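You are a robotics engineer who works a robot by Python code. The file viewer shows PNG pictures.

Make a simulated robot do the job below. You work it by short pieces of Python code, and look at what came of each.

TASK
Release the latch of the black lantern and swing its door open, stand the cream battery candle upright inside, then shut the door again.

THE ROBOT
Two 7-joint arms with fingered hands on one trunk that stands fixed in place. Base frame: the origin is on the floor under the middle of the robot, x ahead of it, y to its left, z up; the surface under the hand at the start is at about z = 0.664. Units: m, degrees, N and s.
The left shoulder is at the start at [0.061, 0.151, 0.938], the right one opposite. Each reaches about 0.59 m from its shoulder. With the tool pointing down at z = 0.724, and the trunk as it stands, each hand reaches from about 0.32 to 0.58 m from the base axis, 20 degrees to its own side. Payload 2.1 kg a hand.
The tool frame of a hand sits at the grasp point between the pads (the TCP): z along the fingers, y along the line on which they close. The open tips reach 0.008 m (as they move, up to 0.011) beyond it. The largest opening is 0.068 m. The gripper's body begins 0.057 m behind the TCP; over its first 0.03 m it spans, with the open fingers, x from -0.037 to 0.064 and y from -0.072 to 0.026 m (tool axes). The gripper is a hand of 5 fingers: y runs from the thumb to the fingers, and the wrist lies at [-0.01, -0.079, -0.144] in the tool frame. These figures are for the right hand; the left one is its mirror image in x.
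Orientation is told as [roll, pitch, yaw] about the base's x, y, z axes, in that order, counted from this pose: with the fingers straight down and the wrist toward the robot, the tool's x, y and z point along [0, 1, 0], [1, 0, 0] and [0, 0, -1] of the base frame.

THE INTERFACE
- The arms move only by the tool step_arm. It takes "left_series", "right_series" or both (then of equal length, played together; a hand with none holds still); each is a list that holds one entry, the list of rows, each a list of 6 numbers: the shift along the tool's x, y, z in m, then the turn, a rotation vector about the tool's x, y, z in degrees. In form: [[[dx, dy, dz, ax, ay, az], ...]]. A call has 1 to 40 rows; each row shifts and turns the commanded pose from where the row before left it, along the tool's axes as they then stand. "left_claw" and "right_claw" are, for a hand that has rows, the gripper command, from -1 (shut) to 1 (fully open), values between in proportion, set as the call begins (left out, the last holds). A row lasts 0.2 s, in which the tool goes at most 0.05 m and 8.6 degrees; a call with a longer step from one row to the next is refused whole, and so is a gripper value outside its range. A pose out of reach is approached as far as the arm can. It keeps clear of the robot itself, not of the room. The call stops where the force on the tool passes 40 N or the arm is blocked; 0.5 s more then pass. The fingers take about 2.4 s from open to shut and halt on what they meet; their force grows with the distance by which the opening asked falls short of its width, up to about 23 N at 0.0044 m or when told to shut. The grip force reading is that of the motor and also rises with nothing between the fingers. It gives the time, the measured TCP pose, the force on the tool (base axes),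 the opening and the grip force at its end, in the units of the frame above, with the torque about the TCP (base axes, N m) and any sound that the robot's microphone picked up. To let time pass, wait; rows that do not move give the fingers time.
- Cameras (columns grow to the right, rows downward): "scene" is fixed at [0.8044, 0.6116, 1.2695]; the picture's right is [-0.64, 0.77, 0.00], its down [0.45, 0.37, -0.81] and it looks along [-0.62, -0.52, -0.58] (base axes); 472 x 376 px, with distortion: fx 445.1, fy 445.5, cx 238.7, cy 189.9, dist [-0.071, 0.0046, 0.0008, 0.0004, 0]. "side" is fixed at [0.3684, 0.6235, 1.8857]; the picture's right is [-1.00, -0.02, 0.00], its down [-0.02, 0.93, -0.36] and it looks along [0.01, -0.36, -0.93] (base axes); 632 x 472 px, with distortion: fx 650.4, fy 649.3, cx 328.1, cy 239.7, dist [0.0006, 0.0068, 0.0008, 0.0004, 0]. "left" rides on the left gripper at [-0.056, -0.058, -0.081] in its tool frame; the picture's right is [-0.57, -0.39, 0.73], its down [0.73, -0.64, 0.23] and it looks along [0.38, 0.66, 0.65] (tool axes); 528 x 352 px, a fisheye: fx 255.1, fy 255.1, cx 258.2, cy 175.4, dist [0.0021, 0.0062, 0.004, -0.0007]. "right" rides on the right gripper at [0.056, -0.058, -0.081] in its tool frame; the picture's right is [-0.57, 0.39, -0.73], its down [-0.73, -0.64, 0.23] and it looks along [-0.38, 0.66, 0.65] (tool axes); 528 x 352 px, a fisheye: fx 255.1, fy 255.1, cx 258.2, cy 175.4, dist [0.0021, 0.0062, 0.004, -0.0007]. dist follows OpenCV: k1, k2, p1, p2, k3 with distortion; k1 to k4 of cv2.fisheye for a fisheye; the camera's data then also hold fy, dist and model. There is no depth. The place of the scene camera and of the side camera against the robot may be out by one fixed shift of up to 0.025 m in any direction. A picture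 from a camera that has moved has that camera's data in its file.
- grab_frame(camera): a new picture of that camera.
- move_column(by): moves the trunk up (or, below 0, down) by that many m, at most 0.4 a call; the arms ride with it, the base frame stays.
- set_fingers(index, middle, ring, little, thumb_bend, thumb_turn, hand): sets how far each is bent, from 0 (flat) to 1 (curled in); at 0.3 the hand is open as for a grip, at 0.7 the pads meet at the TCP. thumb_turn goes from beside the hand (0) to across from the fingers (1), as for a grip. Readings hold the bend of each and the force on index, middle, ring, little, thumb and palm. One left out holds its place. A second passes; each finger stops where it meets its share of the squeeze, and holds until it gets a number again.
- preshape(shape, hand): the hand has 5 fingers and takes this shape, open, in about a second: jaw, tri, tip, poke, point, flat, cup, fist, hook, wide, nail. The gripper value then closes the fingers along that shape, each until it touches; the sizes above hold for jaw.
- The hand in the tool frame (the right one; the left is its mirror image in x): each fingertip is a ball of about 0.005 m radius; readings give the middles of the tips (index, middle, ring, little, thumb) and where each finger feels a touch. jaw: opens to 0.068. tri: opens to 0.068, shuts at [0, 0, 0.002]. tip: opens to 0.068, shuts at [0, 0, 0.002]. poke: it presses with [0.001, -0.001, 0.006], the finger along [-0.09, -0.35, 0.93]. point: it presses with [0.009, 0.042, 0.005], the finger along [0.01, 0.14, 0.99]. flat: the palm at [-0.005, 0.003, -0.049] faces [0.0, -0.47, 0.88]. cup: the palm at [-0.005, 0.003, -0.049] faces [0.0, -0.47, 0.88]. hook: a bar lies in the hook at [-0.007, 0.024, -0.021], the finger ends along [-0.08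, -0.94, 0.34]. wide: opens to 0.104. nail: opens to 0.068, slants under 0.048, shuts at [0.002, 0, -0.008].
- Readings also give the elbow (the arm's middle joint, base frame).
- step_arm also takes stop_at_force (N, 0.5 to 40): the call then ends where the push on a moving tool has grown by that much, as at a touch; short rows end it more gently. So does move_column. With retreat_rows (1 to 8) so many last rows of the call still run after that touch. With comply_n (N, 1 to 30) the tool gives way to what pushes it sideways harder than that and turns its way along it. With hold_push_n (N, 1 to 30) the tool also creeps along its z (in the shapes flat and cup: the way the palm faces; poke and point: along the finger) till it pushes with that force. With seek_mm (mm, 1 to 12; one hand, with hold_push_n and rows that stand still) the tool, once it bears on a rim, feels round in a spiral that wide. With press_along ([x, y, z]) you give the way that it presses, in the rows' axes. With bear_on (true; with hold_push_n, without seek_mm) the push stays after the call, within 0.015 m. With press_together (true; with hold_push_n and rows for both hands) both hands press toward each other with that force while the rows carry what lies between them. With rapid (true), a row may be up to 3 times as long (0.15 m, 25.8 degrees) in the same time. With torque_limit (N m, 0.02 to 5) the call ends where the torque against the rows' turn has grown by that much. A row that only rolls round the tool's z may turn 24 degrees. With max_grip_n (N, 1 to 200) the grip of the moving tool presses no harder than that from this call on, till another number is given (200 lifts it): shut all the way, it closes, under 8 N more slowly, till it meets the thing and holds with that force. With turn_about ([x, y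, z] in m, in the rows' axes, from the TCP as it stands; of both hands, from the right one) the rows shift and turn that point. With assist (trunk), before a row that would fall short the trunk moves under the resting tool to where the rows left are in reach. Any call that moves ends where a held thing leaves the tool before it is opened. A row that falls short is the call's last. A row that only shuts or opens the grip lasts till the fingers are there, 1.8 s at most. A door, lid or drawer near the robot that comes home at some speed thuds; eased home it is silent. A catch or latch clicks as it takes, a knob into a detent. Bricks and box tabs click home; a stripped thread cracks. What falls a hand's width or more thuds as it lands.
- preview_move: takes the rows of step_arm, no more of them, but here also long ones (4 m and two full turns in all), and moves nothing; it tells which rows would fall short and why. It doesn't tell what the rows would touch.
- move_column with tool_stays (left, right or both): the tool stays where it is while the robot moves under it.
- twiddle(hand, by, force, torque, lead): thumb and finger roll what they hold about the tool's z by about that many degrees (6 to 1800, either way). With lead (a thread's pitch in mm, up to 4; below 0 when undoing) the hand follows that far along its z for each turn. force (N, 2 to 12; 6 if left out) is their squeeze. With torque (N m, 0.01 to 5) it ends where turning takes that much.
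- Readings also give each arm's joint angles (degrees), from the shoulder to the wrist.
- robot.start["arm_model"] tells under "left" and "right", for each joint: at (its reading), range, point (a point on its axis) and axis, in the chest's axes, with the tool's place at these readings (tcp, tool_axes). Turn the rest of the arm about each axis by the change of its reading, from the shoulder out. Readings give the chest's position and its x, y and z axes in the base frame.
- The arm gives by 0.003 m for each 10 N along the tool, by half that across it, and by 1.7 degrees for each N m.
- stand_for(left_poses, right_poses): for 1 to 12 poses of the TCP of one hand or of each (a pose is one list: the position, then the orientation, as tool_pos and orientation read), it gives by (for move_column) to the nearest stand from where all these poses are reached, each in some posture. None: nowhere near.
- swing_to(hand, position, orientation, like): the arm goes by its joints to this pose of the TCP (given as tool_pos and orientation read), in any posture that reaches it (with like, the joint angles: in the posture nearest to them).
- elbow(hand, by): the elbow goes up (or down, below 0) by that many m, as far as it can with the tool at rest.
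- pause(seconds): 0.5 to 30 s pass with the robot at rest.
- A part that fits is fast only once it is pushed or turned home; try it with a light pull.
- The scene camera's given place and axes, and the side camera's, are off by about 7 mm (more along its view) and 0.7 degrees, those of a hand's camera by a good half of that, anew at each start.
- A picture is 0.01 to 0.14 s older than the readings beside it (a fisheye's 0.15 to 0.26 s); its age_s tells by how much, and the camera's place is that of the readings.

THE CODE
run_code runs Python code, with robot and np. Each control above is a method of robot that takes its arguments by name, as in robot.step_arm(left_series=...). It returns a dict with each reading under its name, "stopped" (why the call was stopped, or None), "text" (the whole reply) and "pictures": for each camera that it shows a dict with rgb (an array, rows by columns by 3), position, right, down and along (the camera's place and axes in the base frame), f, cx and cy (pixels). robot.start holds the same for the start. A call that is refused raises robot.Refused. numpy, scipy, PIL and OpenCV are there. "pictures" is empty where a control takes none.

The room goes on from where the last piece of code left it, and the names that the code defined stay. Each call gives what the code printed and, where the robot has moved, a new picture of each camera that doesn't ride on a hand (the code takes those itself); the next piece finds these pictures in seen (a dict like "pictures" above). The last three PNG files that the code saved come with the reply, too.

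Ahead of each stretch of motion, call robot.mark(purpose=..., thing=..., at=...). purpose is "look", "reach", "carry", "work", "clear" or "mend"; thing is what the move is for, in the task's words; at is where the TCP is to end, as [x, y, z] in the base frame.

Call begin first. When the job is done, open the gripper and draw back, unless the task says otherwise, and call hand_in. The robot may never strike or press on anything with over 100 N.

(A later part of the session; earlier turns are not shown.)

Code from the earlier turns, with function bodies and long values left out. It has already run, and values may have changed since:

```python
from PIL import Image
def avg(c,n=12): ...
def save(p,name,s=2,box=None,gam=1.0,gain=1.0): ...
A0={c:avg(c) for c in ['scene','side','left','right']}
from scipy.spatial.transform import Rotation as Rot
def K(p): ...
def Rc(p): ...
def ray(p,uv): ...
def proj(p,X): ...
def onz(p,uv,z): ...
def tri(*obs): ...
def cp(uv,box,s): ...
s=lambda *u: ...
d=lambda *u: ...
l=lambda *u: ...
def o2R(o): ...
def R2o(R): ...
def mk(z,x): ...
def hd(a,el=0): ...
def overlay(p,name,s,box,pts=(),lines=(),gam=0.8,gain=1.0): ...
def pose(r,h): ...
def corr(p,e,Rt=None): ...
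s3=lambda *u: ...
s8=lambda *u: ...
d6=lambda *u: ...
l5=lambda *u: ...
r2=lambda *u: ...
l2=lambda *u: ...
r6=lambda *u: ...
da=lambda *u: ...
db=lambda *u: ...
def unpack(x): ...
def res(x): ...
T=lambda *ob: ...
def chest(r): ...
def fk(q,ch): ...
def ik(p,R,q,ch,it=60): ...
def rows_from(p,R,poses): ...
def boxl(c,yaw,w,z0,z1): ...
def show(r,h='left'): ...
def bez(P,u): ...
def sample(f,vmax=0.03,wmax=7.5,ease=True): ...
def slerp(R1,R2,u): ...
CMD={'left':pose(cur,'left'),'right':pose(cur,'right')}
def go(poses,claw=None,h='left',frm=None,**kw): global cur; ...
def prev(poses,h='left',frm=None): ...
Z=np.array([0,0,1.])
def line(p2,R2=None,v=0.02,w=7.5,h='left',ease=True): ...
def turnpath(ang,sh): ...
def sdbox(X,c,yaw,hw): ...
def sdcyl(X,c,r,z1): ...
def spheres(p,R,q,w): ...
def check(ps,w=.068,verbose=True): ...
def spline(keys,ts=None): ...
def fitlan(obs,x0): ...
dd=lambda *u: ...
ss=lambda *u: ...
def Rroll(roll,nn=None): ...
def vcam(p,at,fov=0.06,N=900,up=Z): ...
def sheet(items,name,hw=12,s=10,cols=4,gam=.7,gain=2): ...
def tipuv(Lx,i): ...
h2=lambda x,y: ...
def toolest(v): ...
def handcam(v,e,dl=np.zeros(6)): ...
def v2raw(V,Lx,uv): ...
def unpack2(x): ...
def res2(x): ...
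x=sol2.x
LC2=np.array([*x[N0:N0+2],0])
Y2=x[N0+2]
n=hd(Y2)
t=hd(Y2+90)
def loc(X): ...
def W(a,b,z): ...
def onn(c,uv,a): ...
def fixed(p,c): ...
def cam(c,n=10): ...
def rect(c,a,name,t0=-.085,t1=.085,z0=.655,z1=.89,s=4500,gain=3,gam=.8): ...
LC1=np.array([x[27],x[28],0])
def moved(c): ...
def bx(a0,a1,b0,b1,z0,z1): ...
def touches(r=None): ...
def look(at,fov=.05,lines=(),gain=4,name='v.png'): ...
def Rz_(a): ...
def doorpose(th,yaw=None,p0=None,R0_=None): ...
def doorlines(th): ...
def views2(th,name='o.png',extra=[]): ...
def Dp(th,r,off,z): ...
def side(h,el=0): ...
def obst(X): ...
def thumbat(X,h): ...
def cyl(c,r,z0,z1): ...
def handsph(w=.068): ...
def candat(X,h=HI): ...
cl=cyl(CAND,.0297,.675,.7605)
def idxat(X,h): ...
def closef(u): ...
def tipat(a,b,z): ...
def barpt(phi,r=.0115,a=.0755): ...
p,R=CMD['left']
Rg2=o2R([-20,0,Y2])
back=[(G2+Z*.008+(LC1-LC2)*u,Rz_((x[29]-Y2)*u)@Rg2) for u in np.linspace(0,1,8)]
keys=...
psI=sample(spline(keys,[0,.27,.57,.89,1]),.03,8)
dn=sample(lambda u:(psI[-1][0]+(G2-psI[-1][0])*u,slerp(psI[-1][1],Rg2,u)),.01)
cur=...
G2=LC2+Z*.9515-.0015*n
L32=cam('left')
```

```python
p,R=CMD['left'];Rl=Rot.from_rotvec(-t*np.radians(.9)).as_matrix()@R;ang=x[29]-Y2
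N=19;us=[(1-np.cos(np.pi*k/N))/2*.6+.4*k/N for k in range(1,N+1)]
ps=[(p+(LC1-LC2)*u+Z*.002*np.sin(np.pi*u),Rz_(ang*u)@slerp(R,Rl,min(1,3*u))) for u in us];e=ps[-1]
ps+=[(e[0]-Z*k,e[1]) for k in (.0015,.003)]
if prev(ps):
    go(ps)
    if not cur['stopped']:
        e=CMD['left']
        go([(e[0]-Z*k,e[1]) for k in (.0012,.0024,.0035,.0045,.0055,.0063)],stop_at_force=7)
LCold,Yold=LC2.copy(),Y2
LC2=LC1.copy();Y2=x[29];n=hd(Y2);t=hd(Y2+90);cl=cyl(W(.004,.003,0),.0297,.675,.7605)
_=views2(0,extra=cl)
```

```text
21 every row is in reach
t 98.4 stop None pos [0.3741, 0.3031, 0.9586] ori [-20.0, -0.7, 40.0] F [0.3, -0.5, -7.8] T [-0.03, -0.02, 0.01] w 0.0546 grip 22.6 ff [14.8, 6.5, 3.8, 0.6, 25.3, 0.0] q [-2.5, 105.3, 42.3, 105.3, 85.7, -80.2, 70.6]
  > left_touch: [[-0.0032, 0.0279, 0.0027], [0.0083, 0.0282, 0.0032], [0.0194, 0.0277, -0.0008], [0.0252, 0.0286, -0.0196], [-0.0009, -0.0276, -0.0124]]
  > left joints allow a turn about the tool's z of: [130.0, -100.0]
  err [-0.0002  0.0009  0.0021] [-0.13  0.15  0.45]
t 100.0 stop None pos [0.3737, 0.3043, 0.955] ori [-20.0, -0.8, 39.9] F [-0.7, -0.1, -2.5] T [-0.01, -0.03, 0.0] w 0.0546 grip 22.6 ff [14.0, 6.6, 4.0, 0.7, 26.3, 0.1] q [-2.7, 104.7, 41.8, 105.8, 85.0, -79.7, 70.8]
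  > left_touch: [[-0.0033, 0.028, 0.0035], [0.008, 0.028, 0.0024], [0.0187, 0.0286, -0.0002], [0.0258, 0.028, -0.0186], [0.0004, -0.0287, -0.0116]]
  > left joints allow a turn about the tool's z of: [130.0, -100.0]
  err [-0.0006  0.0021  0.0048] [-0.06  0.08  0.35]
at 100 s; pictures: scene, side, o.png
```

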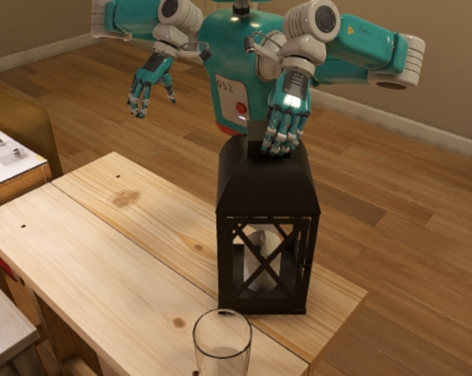

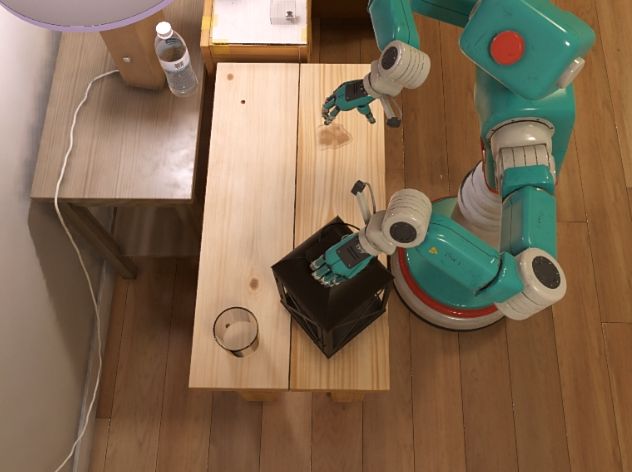

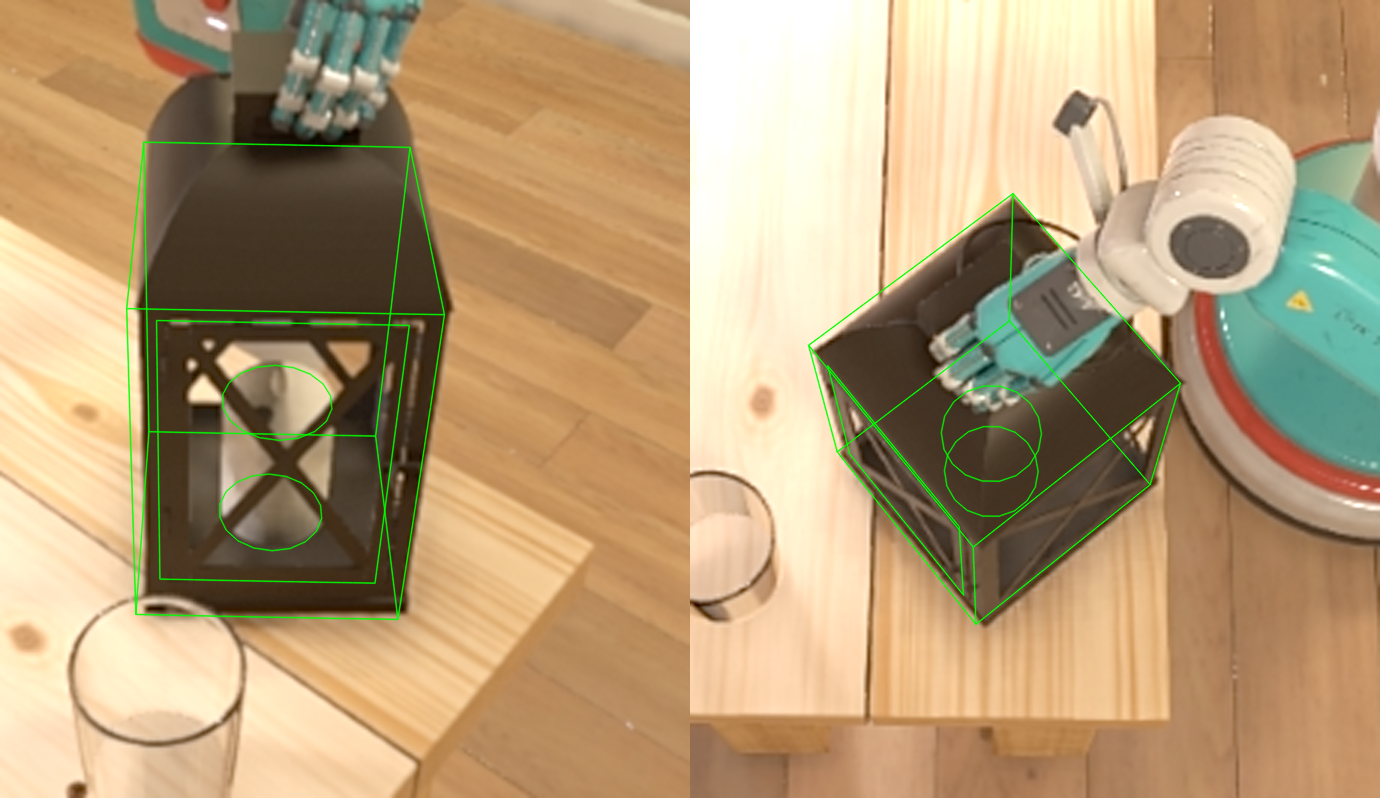

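```python
e=CMD['left'];END=np.array([.27,.335,1.0])
robot.mark(purpose='clear',thing='black lantern',at=[float(v) for v in END])
go([(e[0]-Z*.001,e[1])]*5,claw=1)
if max(cur['left_finger forces'])<1.0:
    p,R=CMD['left']
    ps=sample(lambda u:(bez([p,p+Z*.045,p+[-.02,.005,.058],END],u),slerp(R,o2R([-10,0,20]),max(0,(u-.3)/.7))),.018)
    check(ps,verbose=False)
    if prev(ps):go(ps)
Sx=cam('scene',12);Dx=cam('side',12)
a=save(Sx,'s.png',5,(190,110,335,330),gam=.75,gain=2.2);b=save(A0['scene'],'s.png',5,(190,110,335,330),gam=.75,gain=2.2)
Image.fromarray(np.hstack([b,a])).save('s.png')
a=save(Dx,'d.png',4,(205,205,405,370),gam=.75,gain=2);b=save(A0['side'],'d.png',4,(205,205,405,370),gam=.75,gain=2)
Image.fromarray(np.hstack([b,a])).save('d.png')
```

```text
t 102.8 stop None pos [0.3737, 0.3034, 0.9513] ori [-20.0, -0.8, 39.3] F [-1.4, -0.7, 0.4] T [0.01, 0.0, -0.01] w 0.0646 grip 0.1 ff [0.1, 0.0, 0.1, 0.0, 2.0, 0.0] q [-2.8, 104.1, 41.5, 106.3, 84.7, -79.2, 70.6]
  > left_mean force: [-1.38, -0.7, 0.54]
  > left_touch: [-, -, -, -, [-0.0002, -0.0309, -0.0139]]
  > right_mean force: [0.2, -0.13, 0.22]
  > left joints allow a turn about the tool's z of: [130.0, -100.0]
  err [-0.0006  0.0012  0.0021] [-0.06  0.08 -0.25]
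at 103 s; pictures: scene, side, s.png, d.png
```

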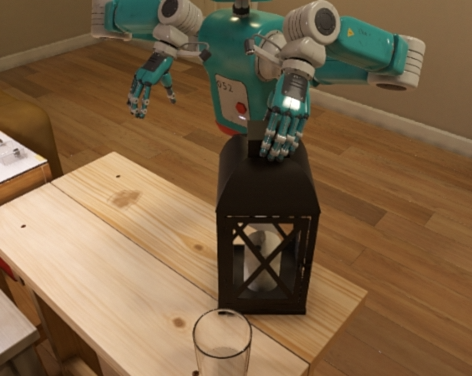

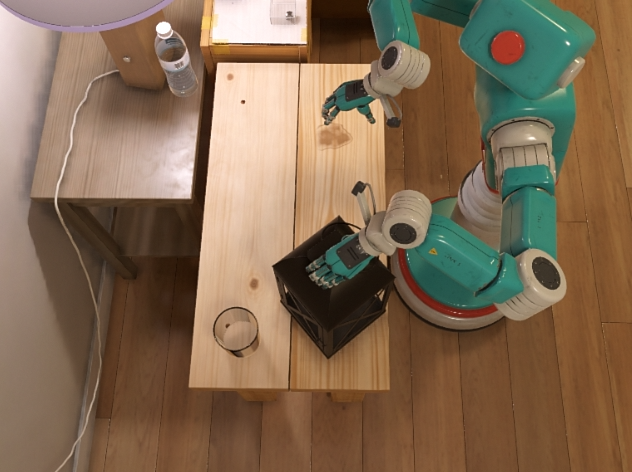

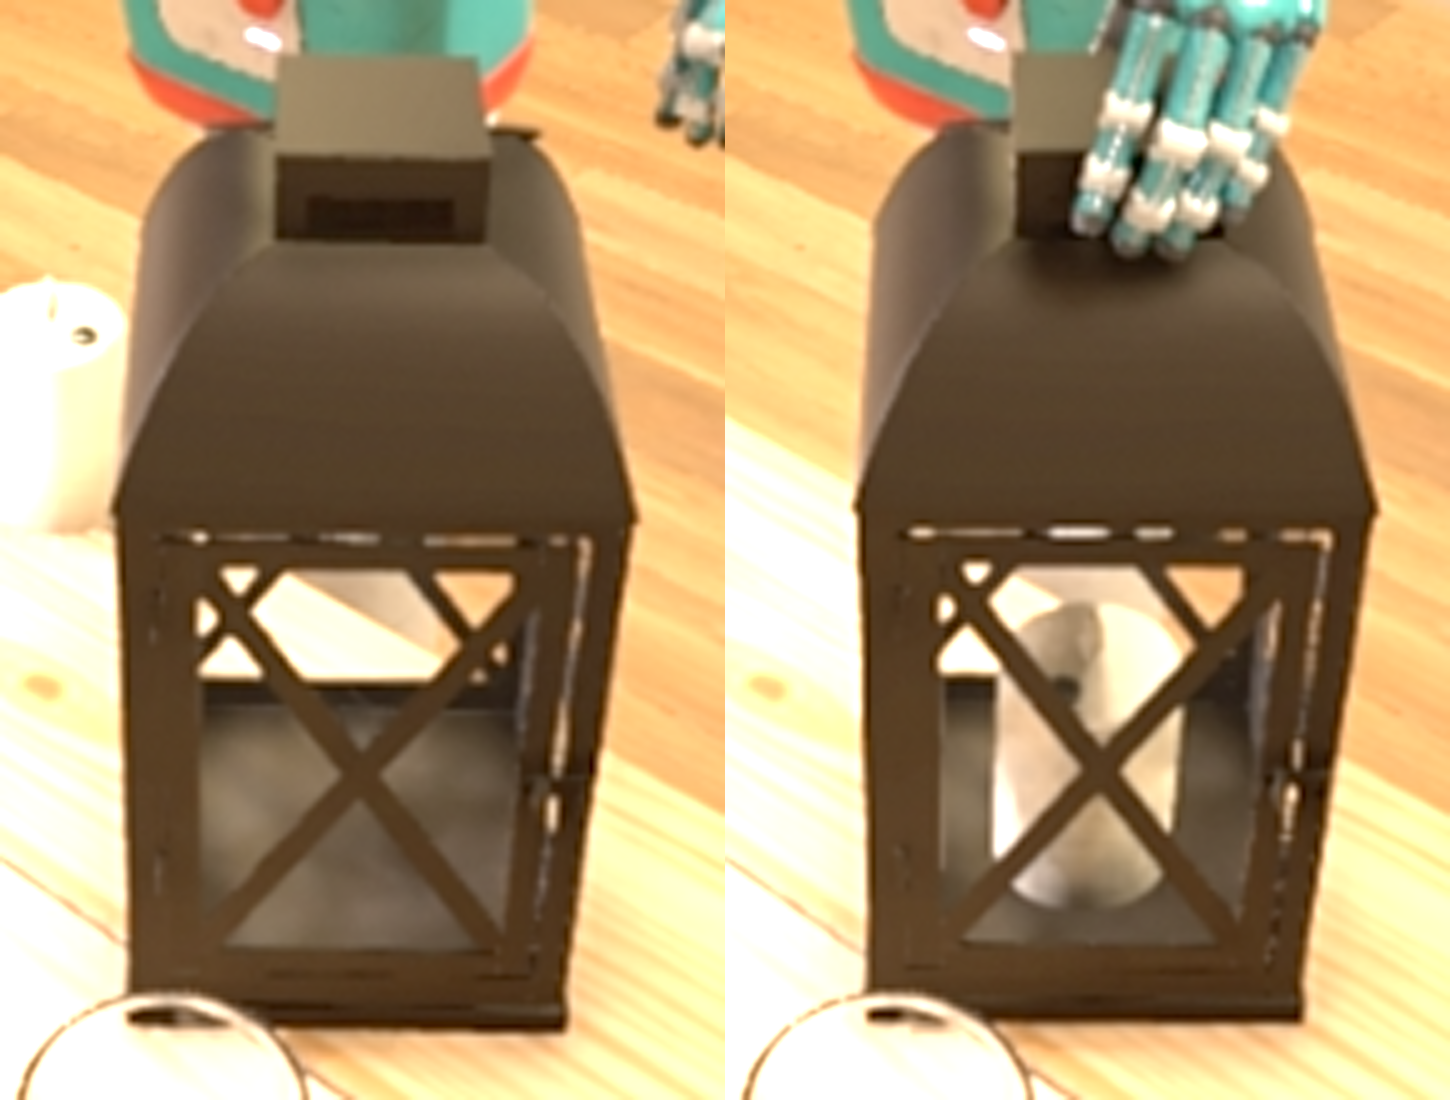

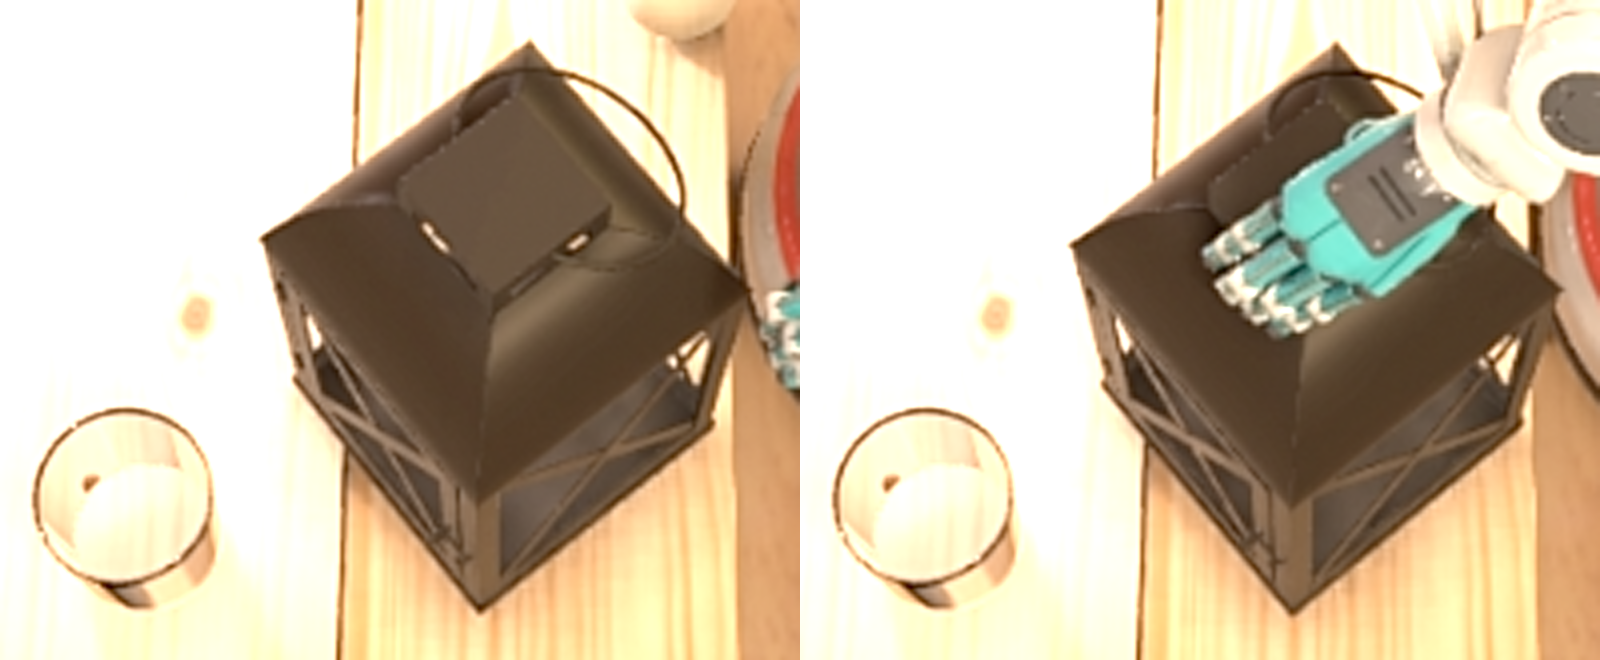

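```python
p,R=CMD['left'];p1=p-.0028*n+Z*.004
ps=[(p-.0018*n+Z*.001,R),(p1,R)]+sample(lambda u:(bez([p1,p1+Z*.042,p1+[-.02,.005,.054],END],u),slerp(R,o2R([-10,0,20]),max(0,(u-.3)/.7))),.018)
check(ps[3:],verbose=False)
if prev(ps):go(ps)
Sx=cam('scene',12);Dx=cam('side',12);Lx=cam('left')
a=save(Sx,'s.png',5,(190,110,335,330),gam=.75,gain=2.2);b=save(A0['scene'],'s.png',5,(190,110,335,330),gam=.75,gain=2.2)
Image.fromarray(np.hstack([b,a])).save('s.png')
a=save(Dx,'d.png',12,(295,315,345,365),gam=.8,gain=3.5);b=save(A0['side'],'d.png',12,(295,315,345,365),gam=.8,gain=3.5)
Image.fromarray(np.hstack([b,a])).save('d.png')
```

```text
min [0.0051 0.2961 0.1997 0.242  0.1053]
11 every row is in reach
t 105.4 stop None pos [0.2706, 0.3359, 1.003] ori [-9.8, 0.0, 19.9] F [0.1, 0.0, -0.2] T [0.01, -0.01, 0.0] w 0.0678 grip 0.0 ff [0.0, 0.0, 0.0, 0.0, 0.0, 0.0] q [19.1, 94.0, 49.5, 102.0, 93.4, -109.9, 35.9]
  > left joints allow a turn about the tool's z of: [90.0, -110.0]
  err [0.0006 0.0009 0.003 ] [ 0.19  0.07 -0.1 ]
at 105 s; pictures: scene, side, s.png, d.png
```

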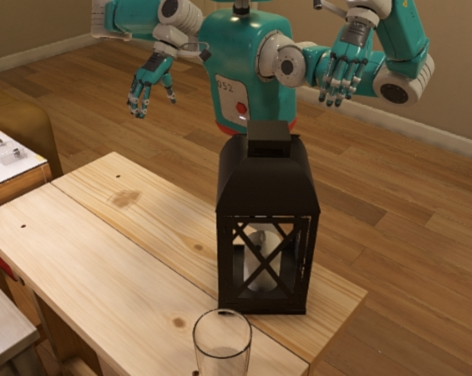

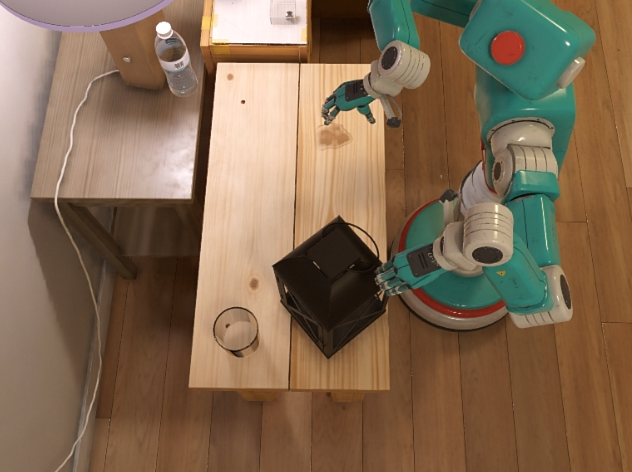

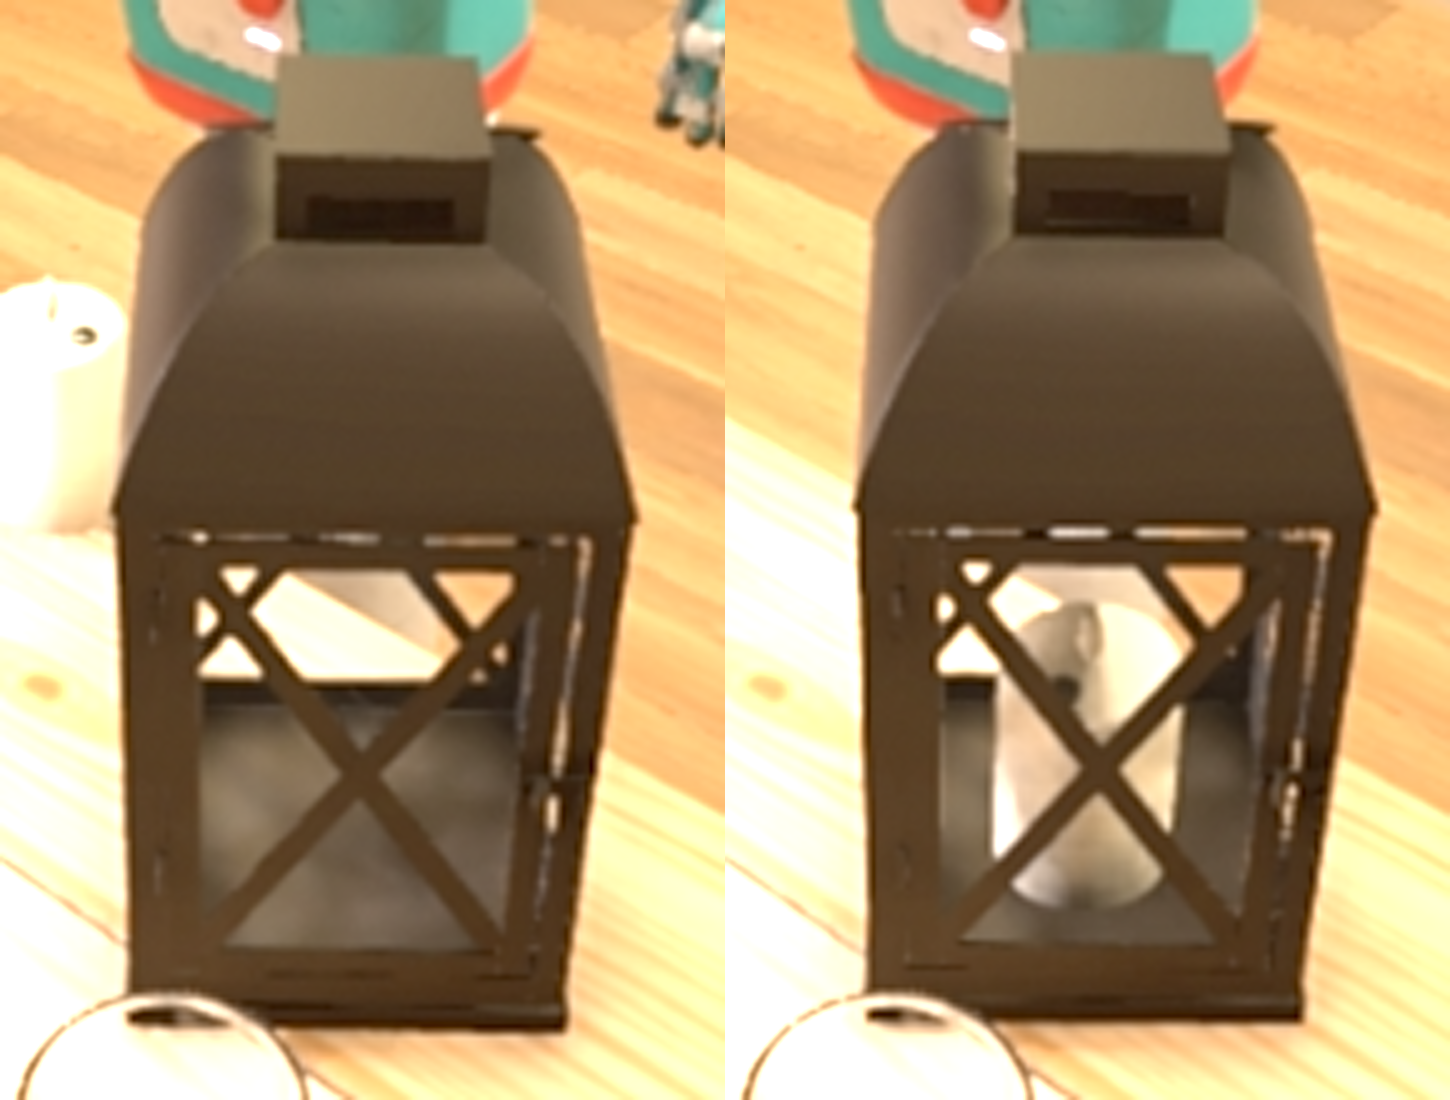

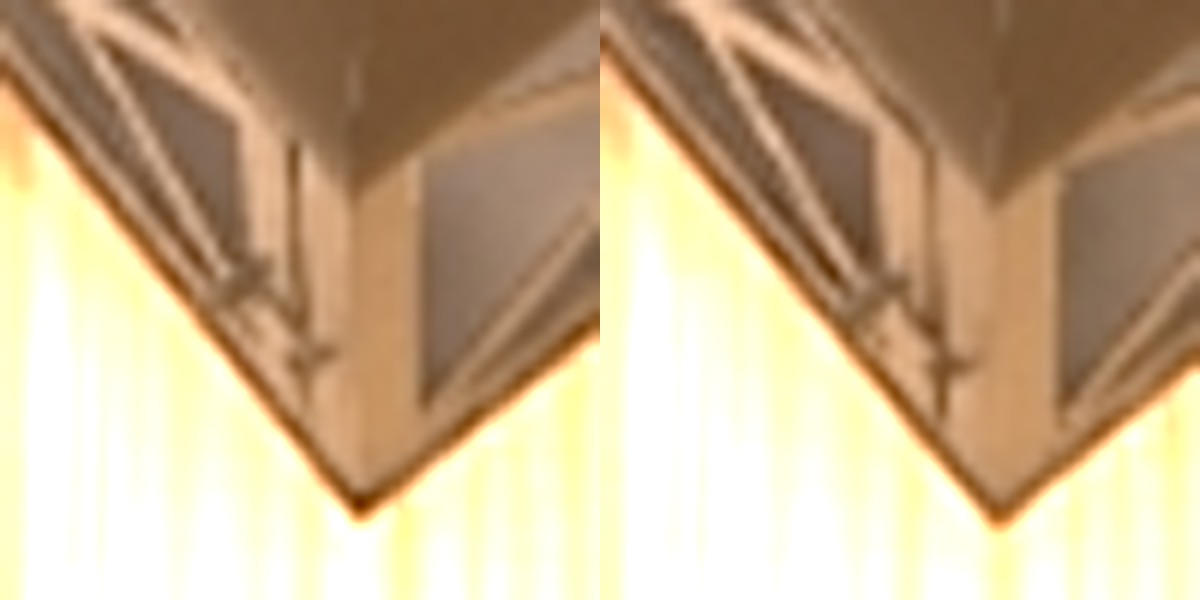

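Request:
hand_in()

```text
Handed in.
```

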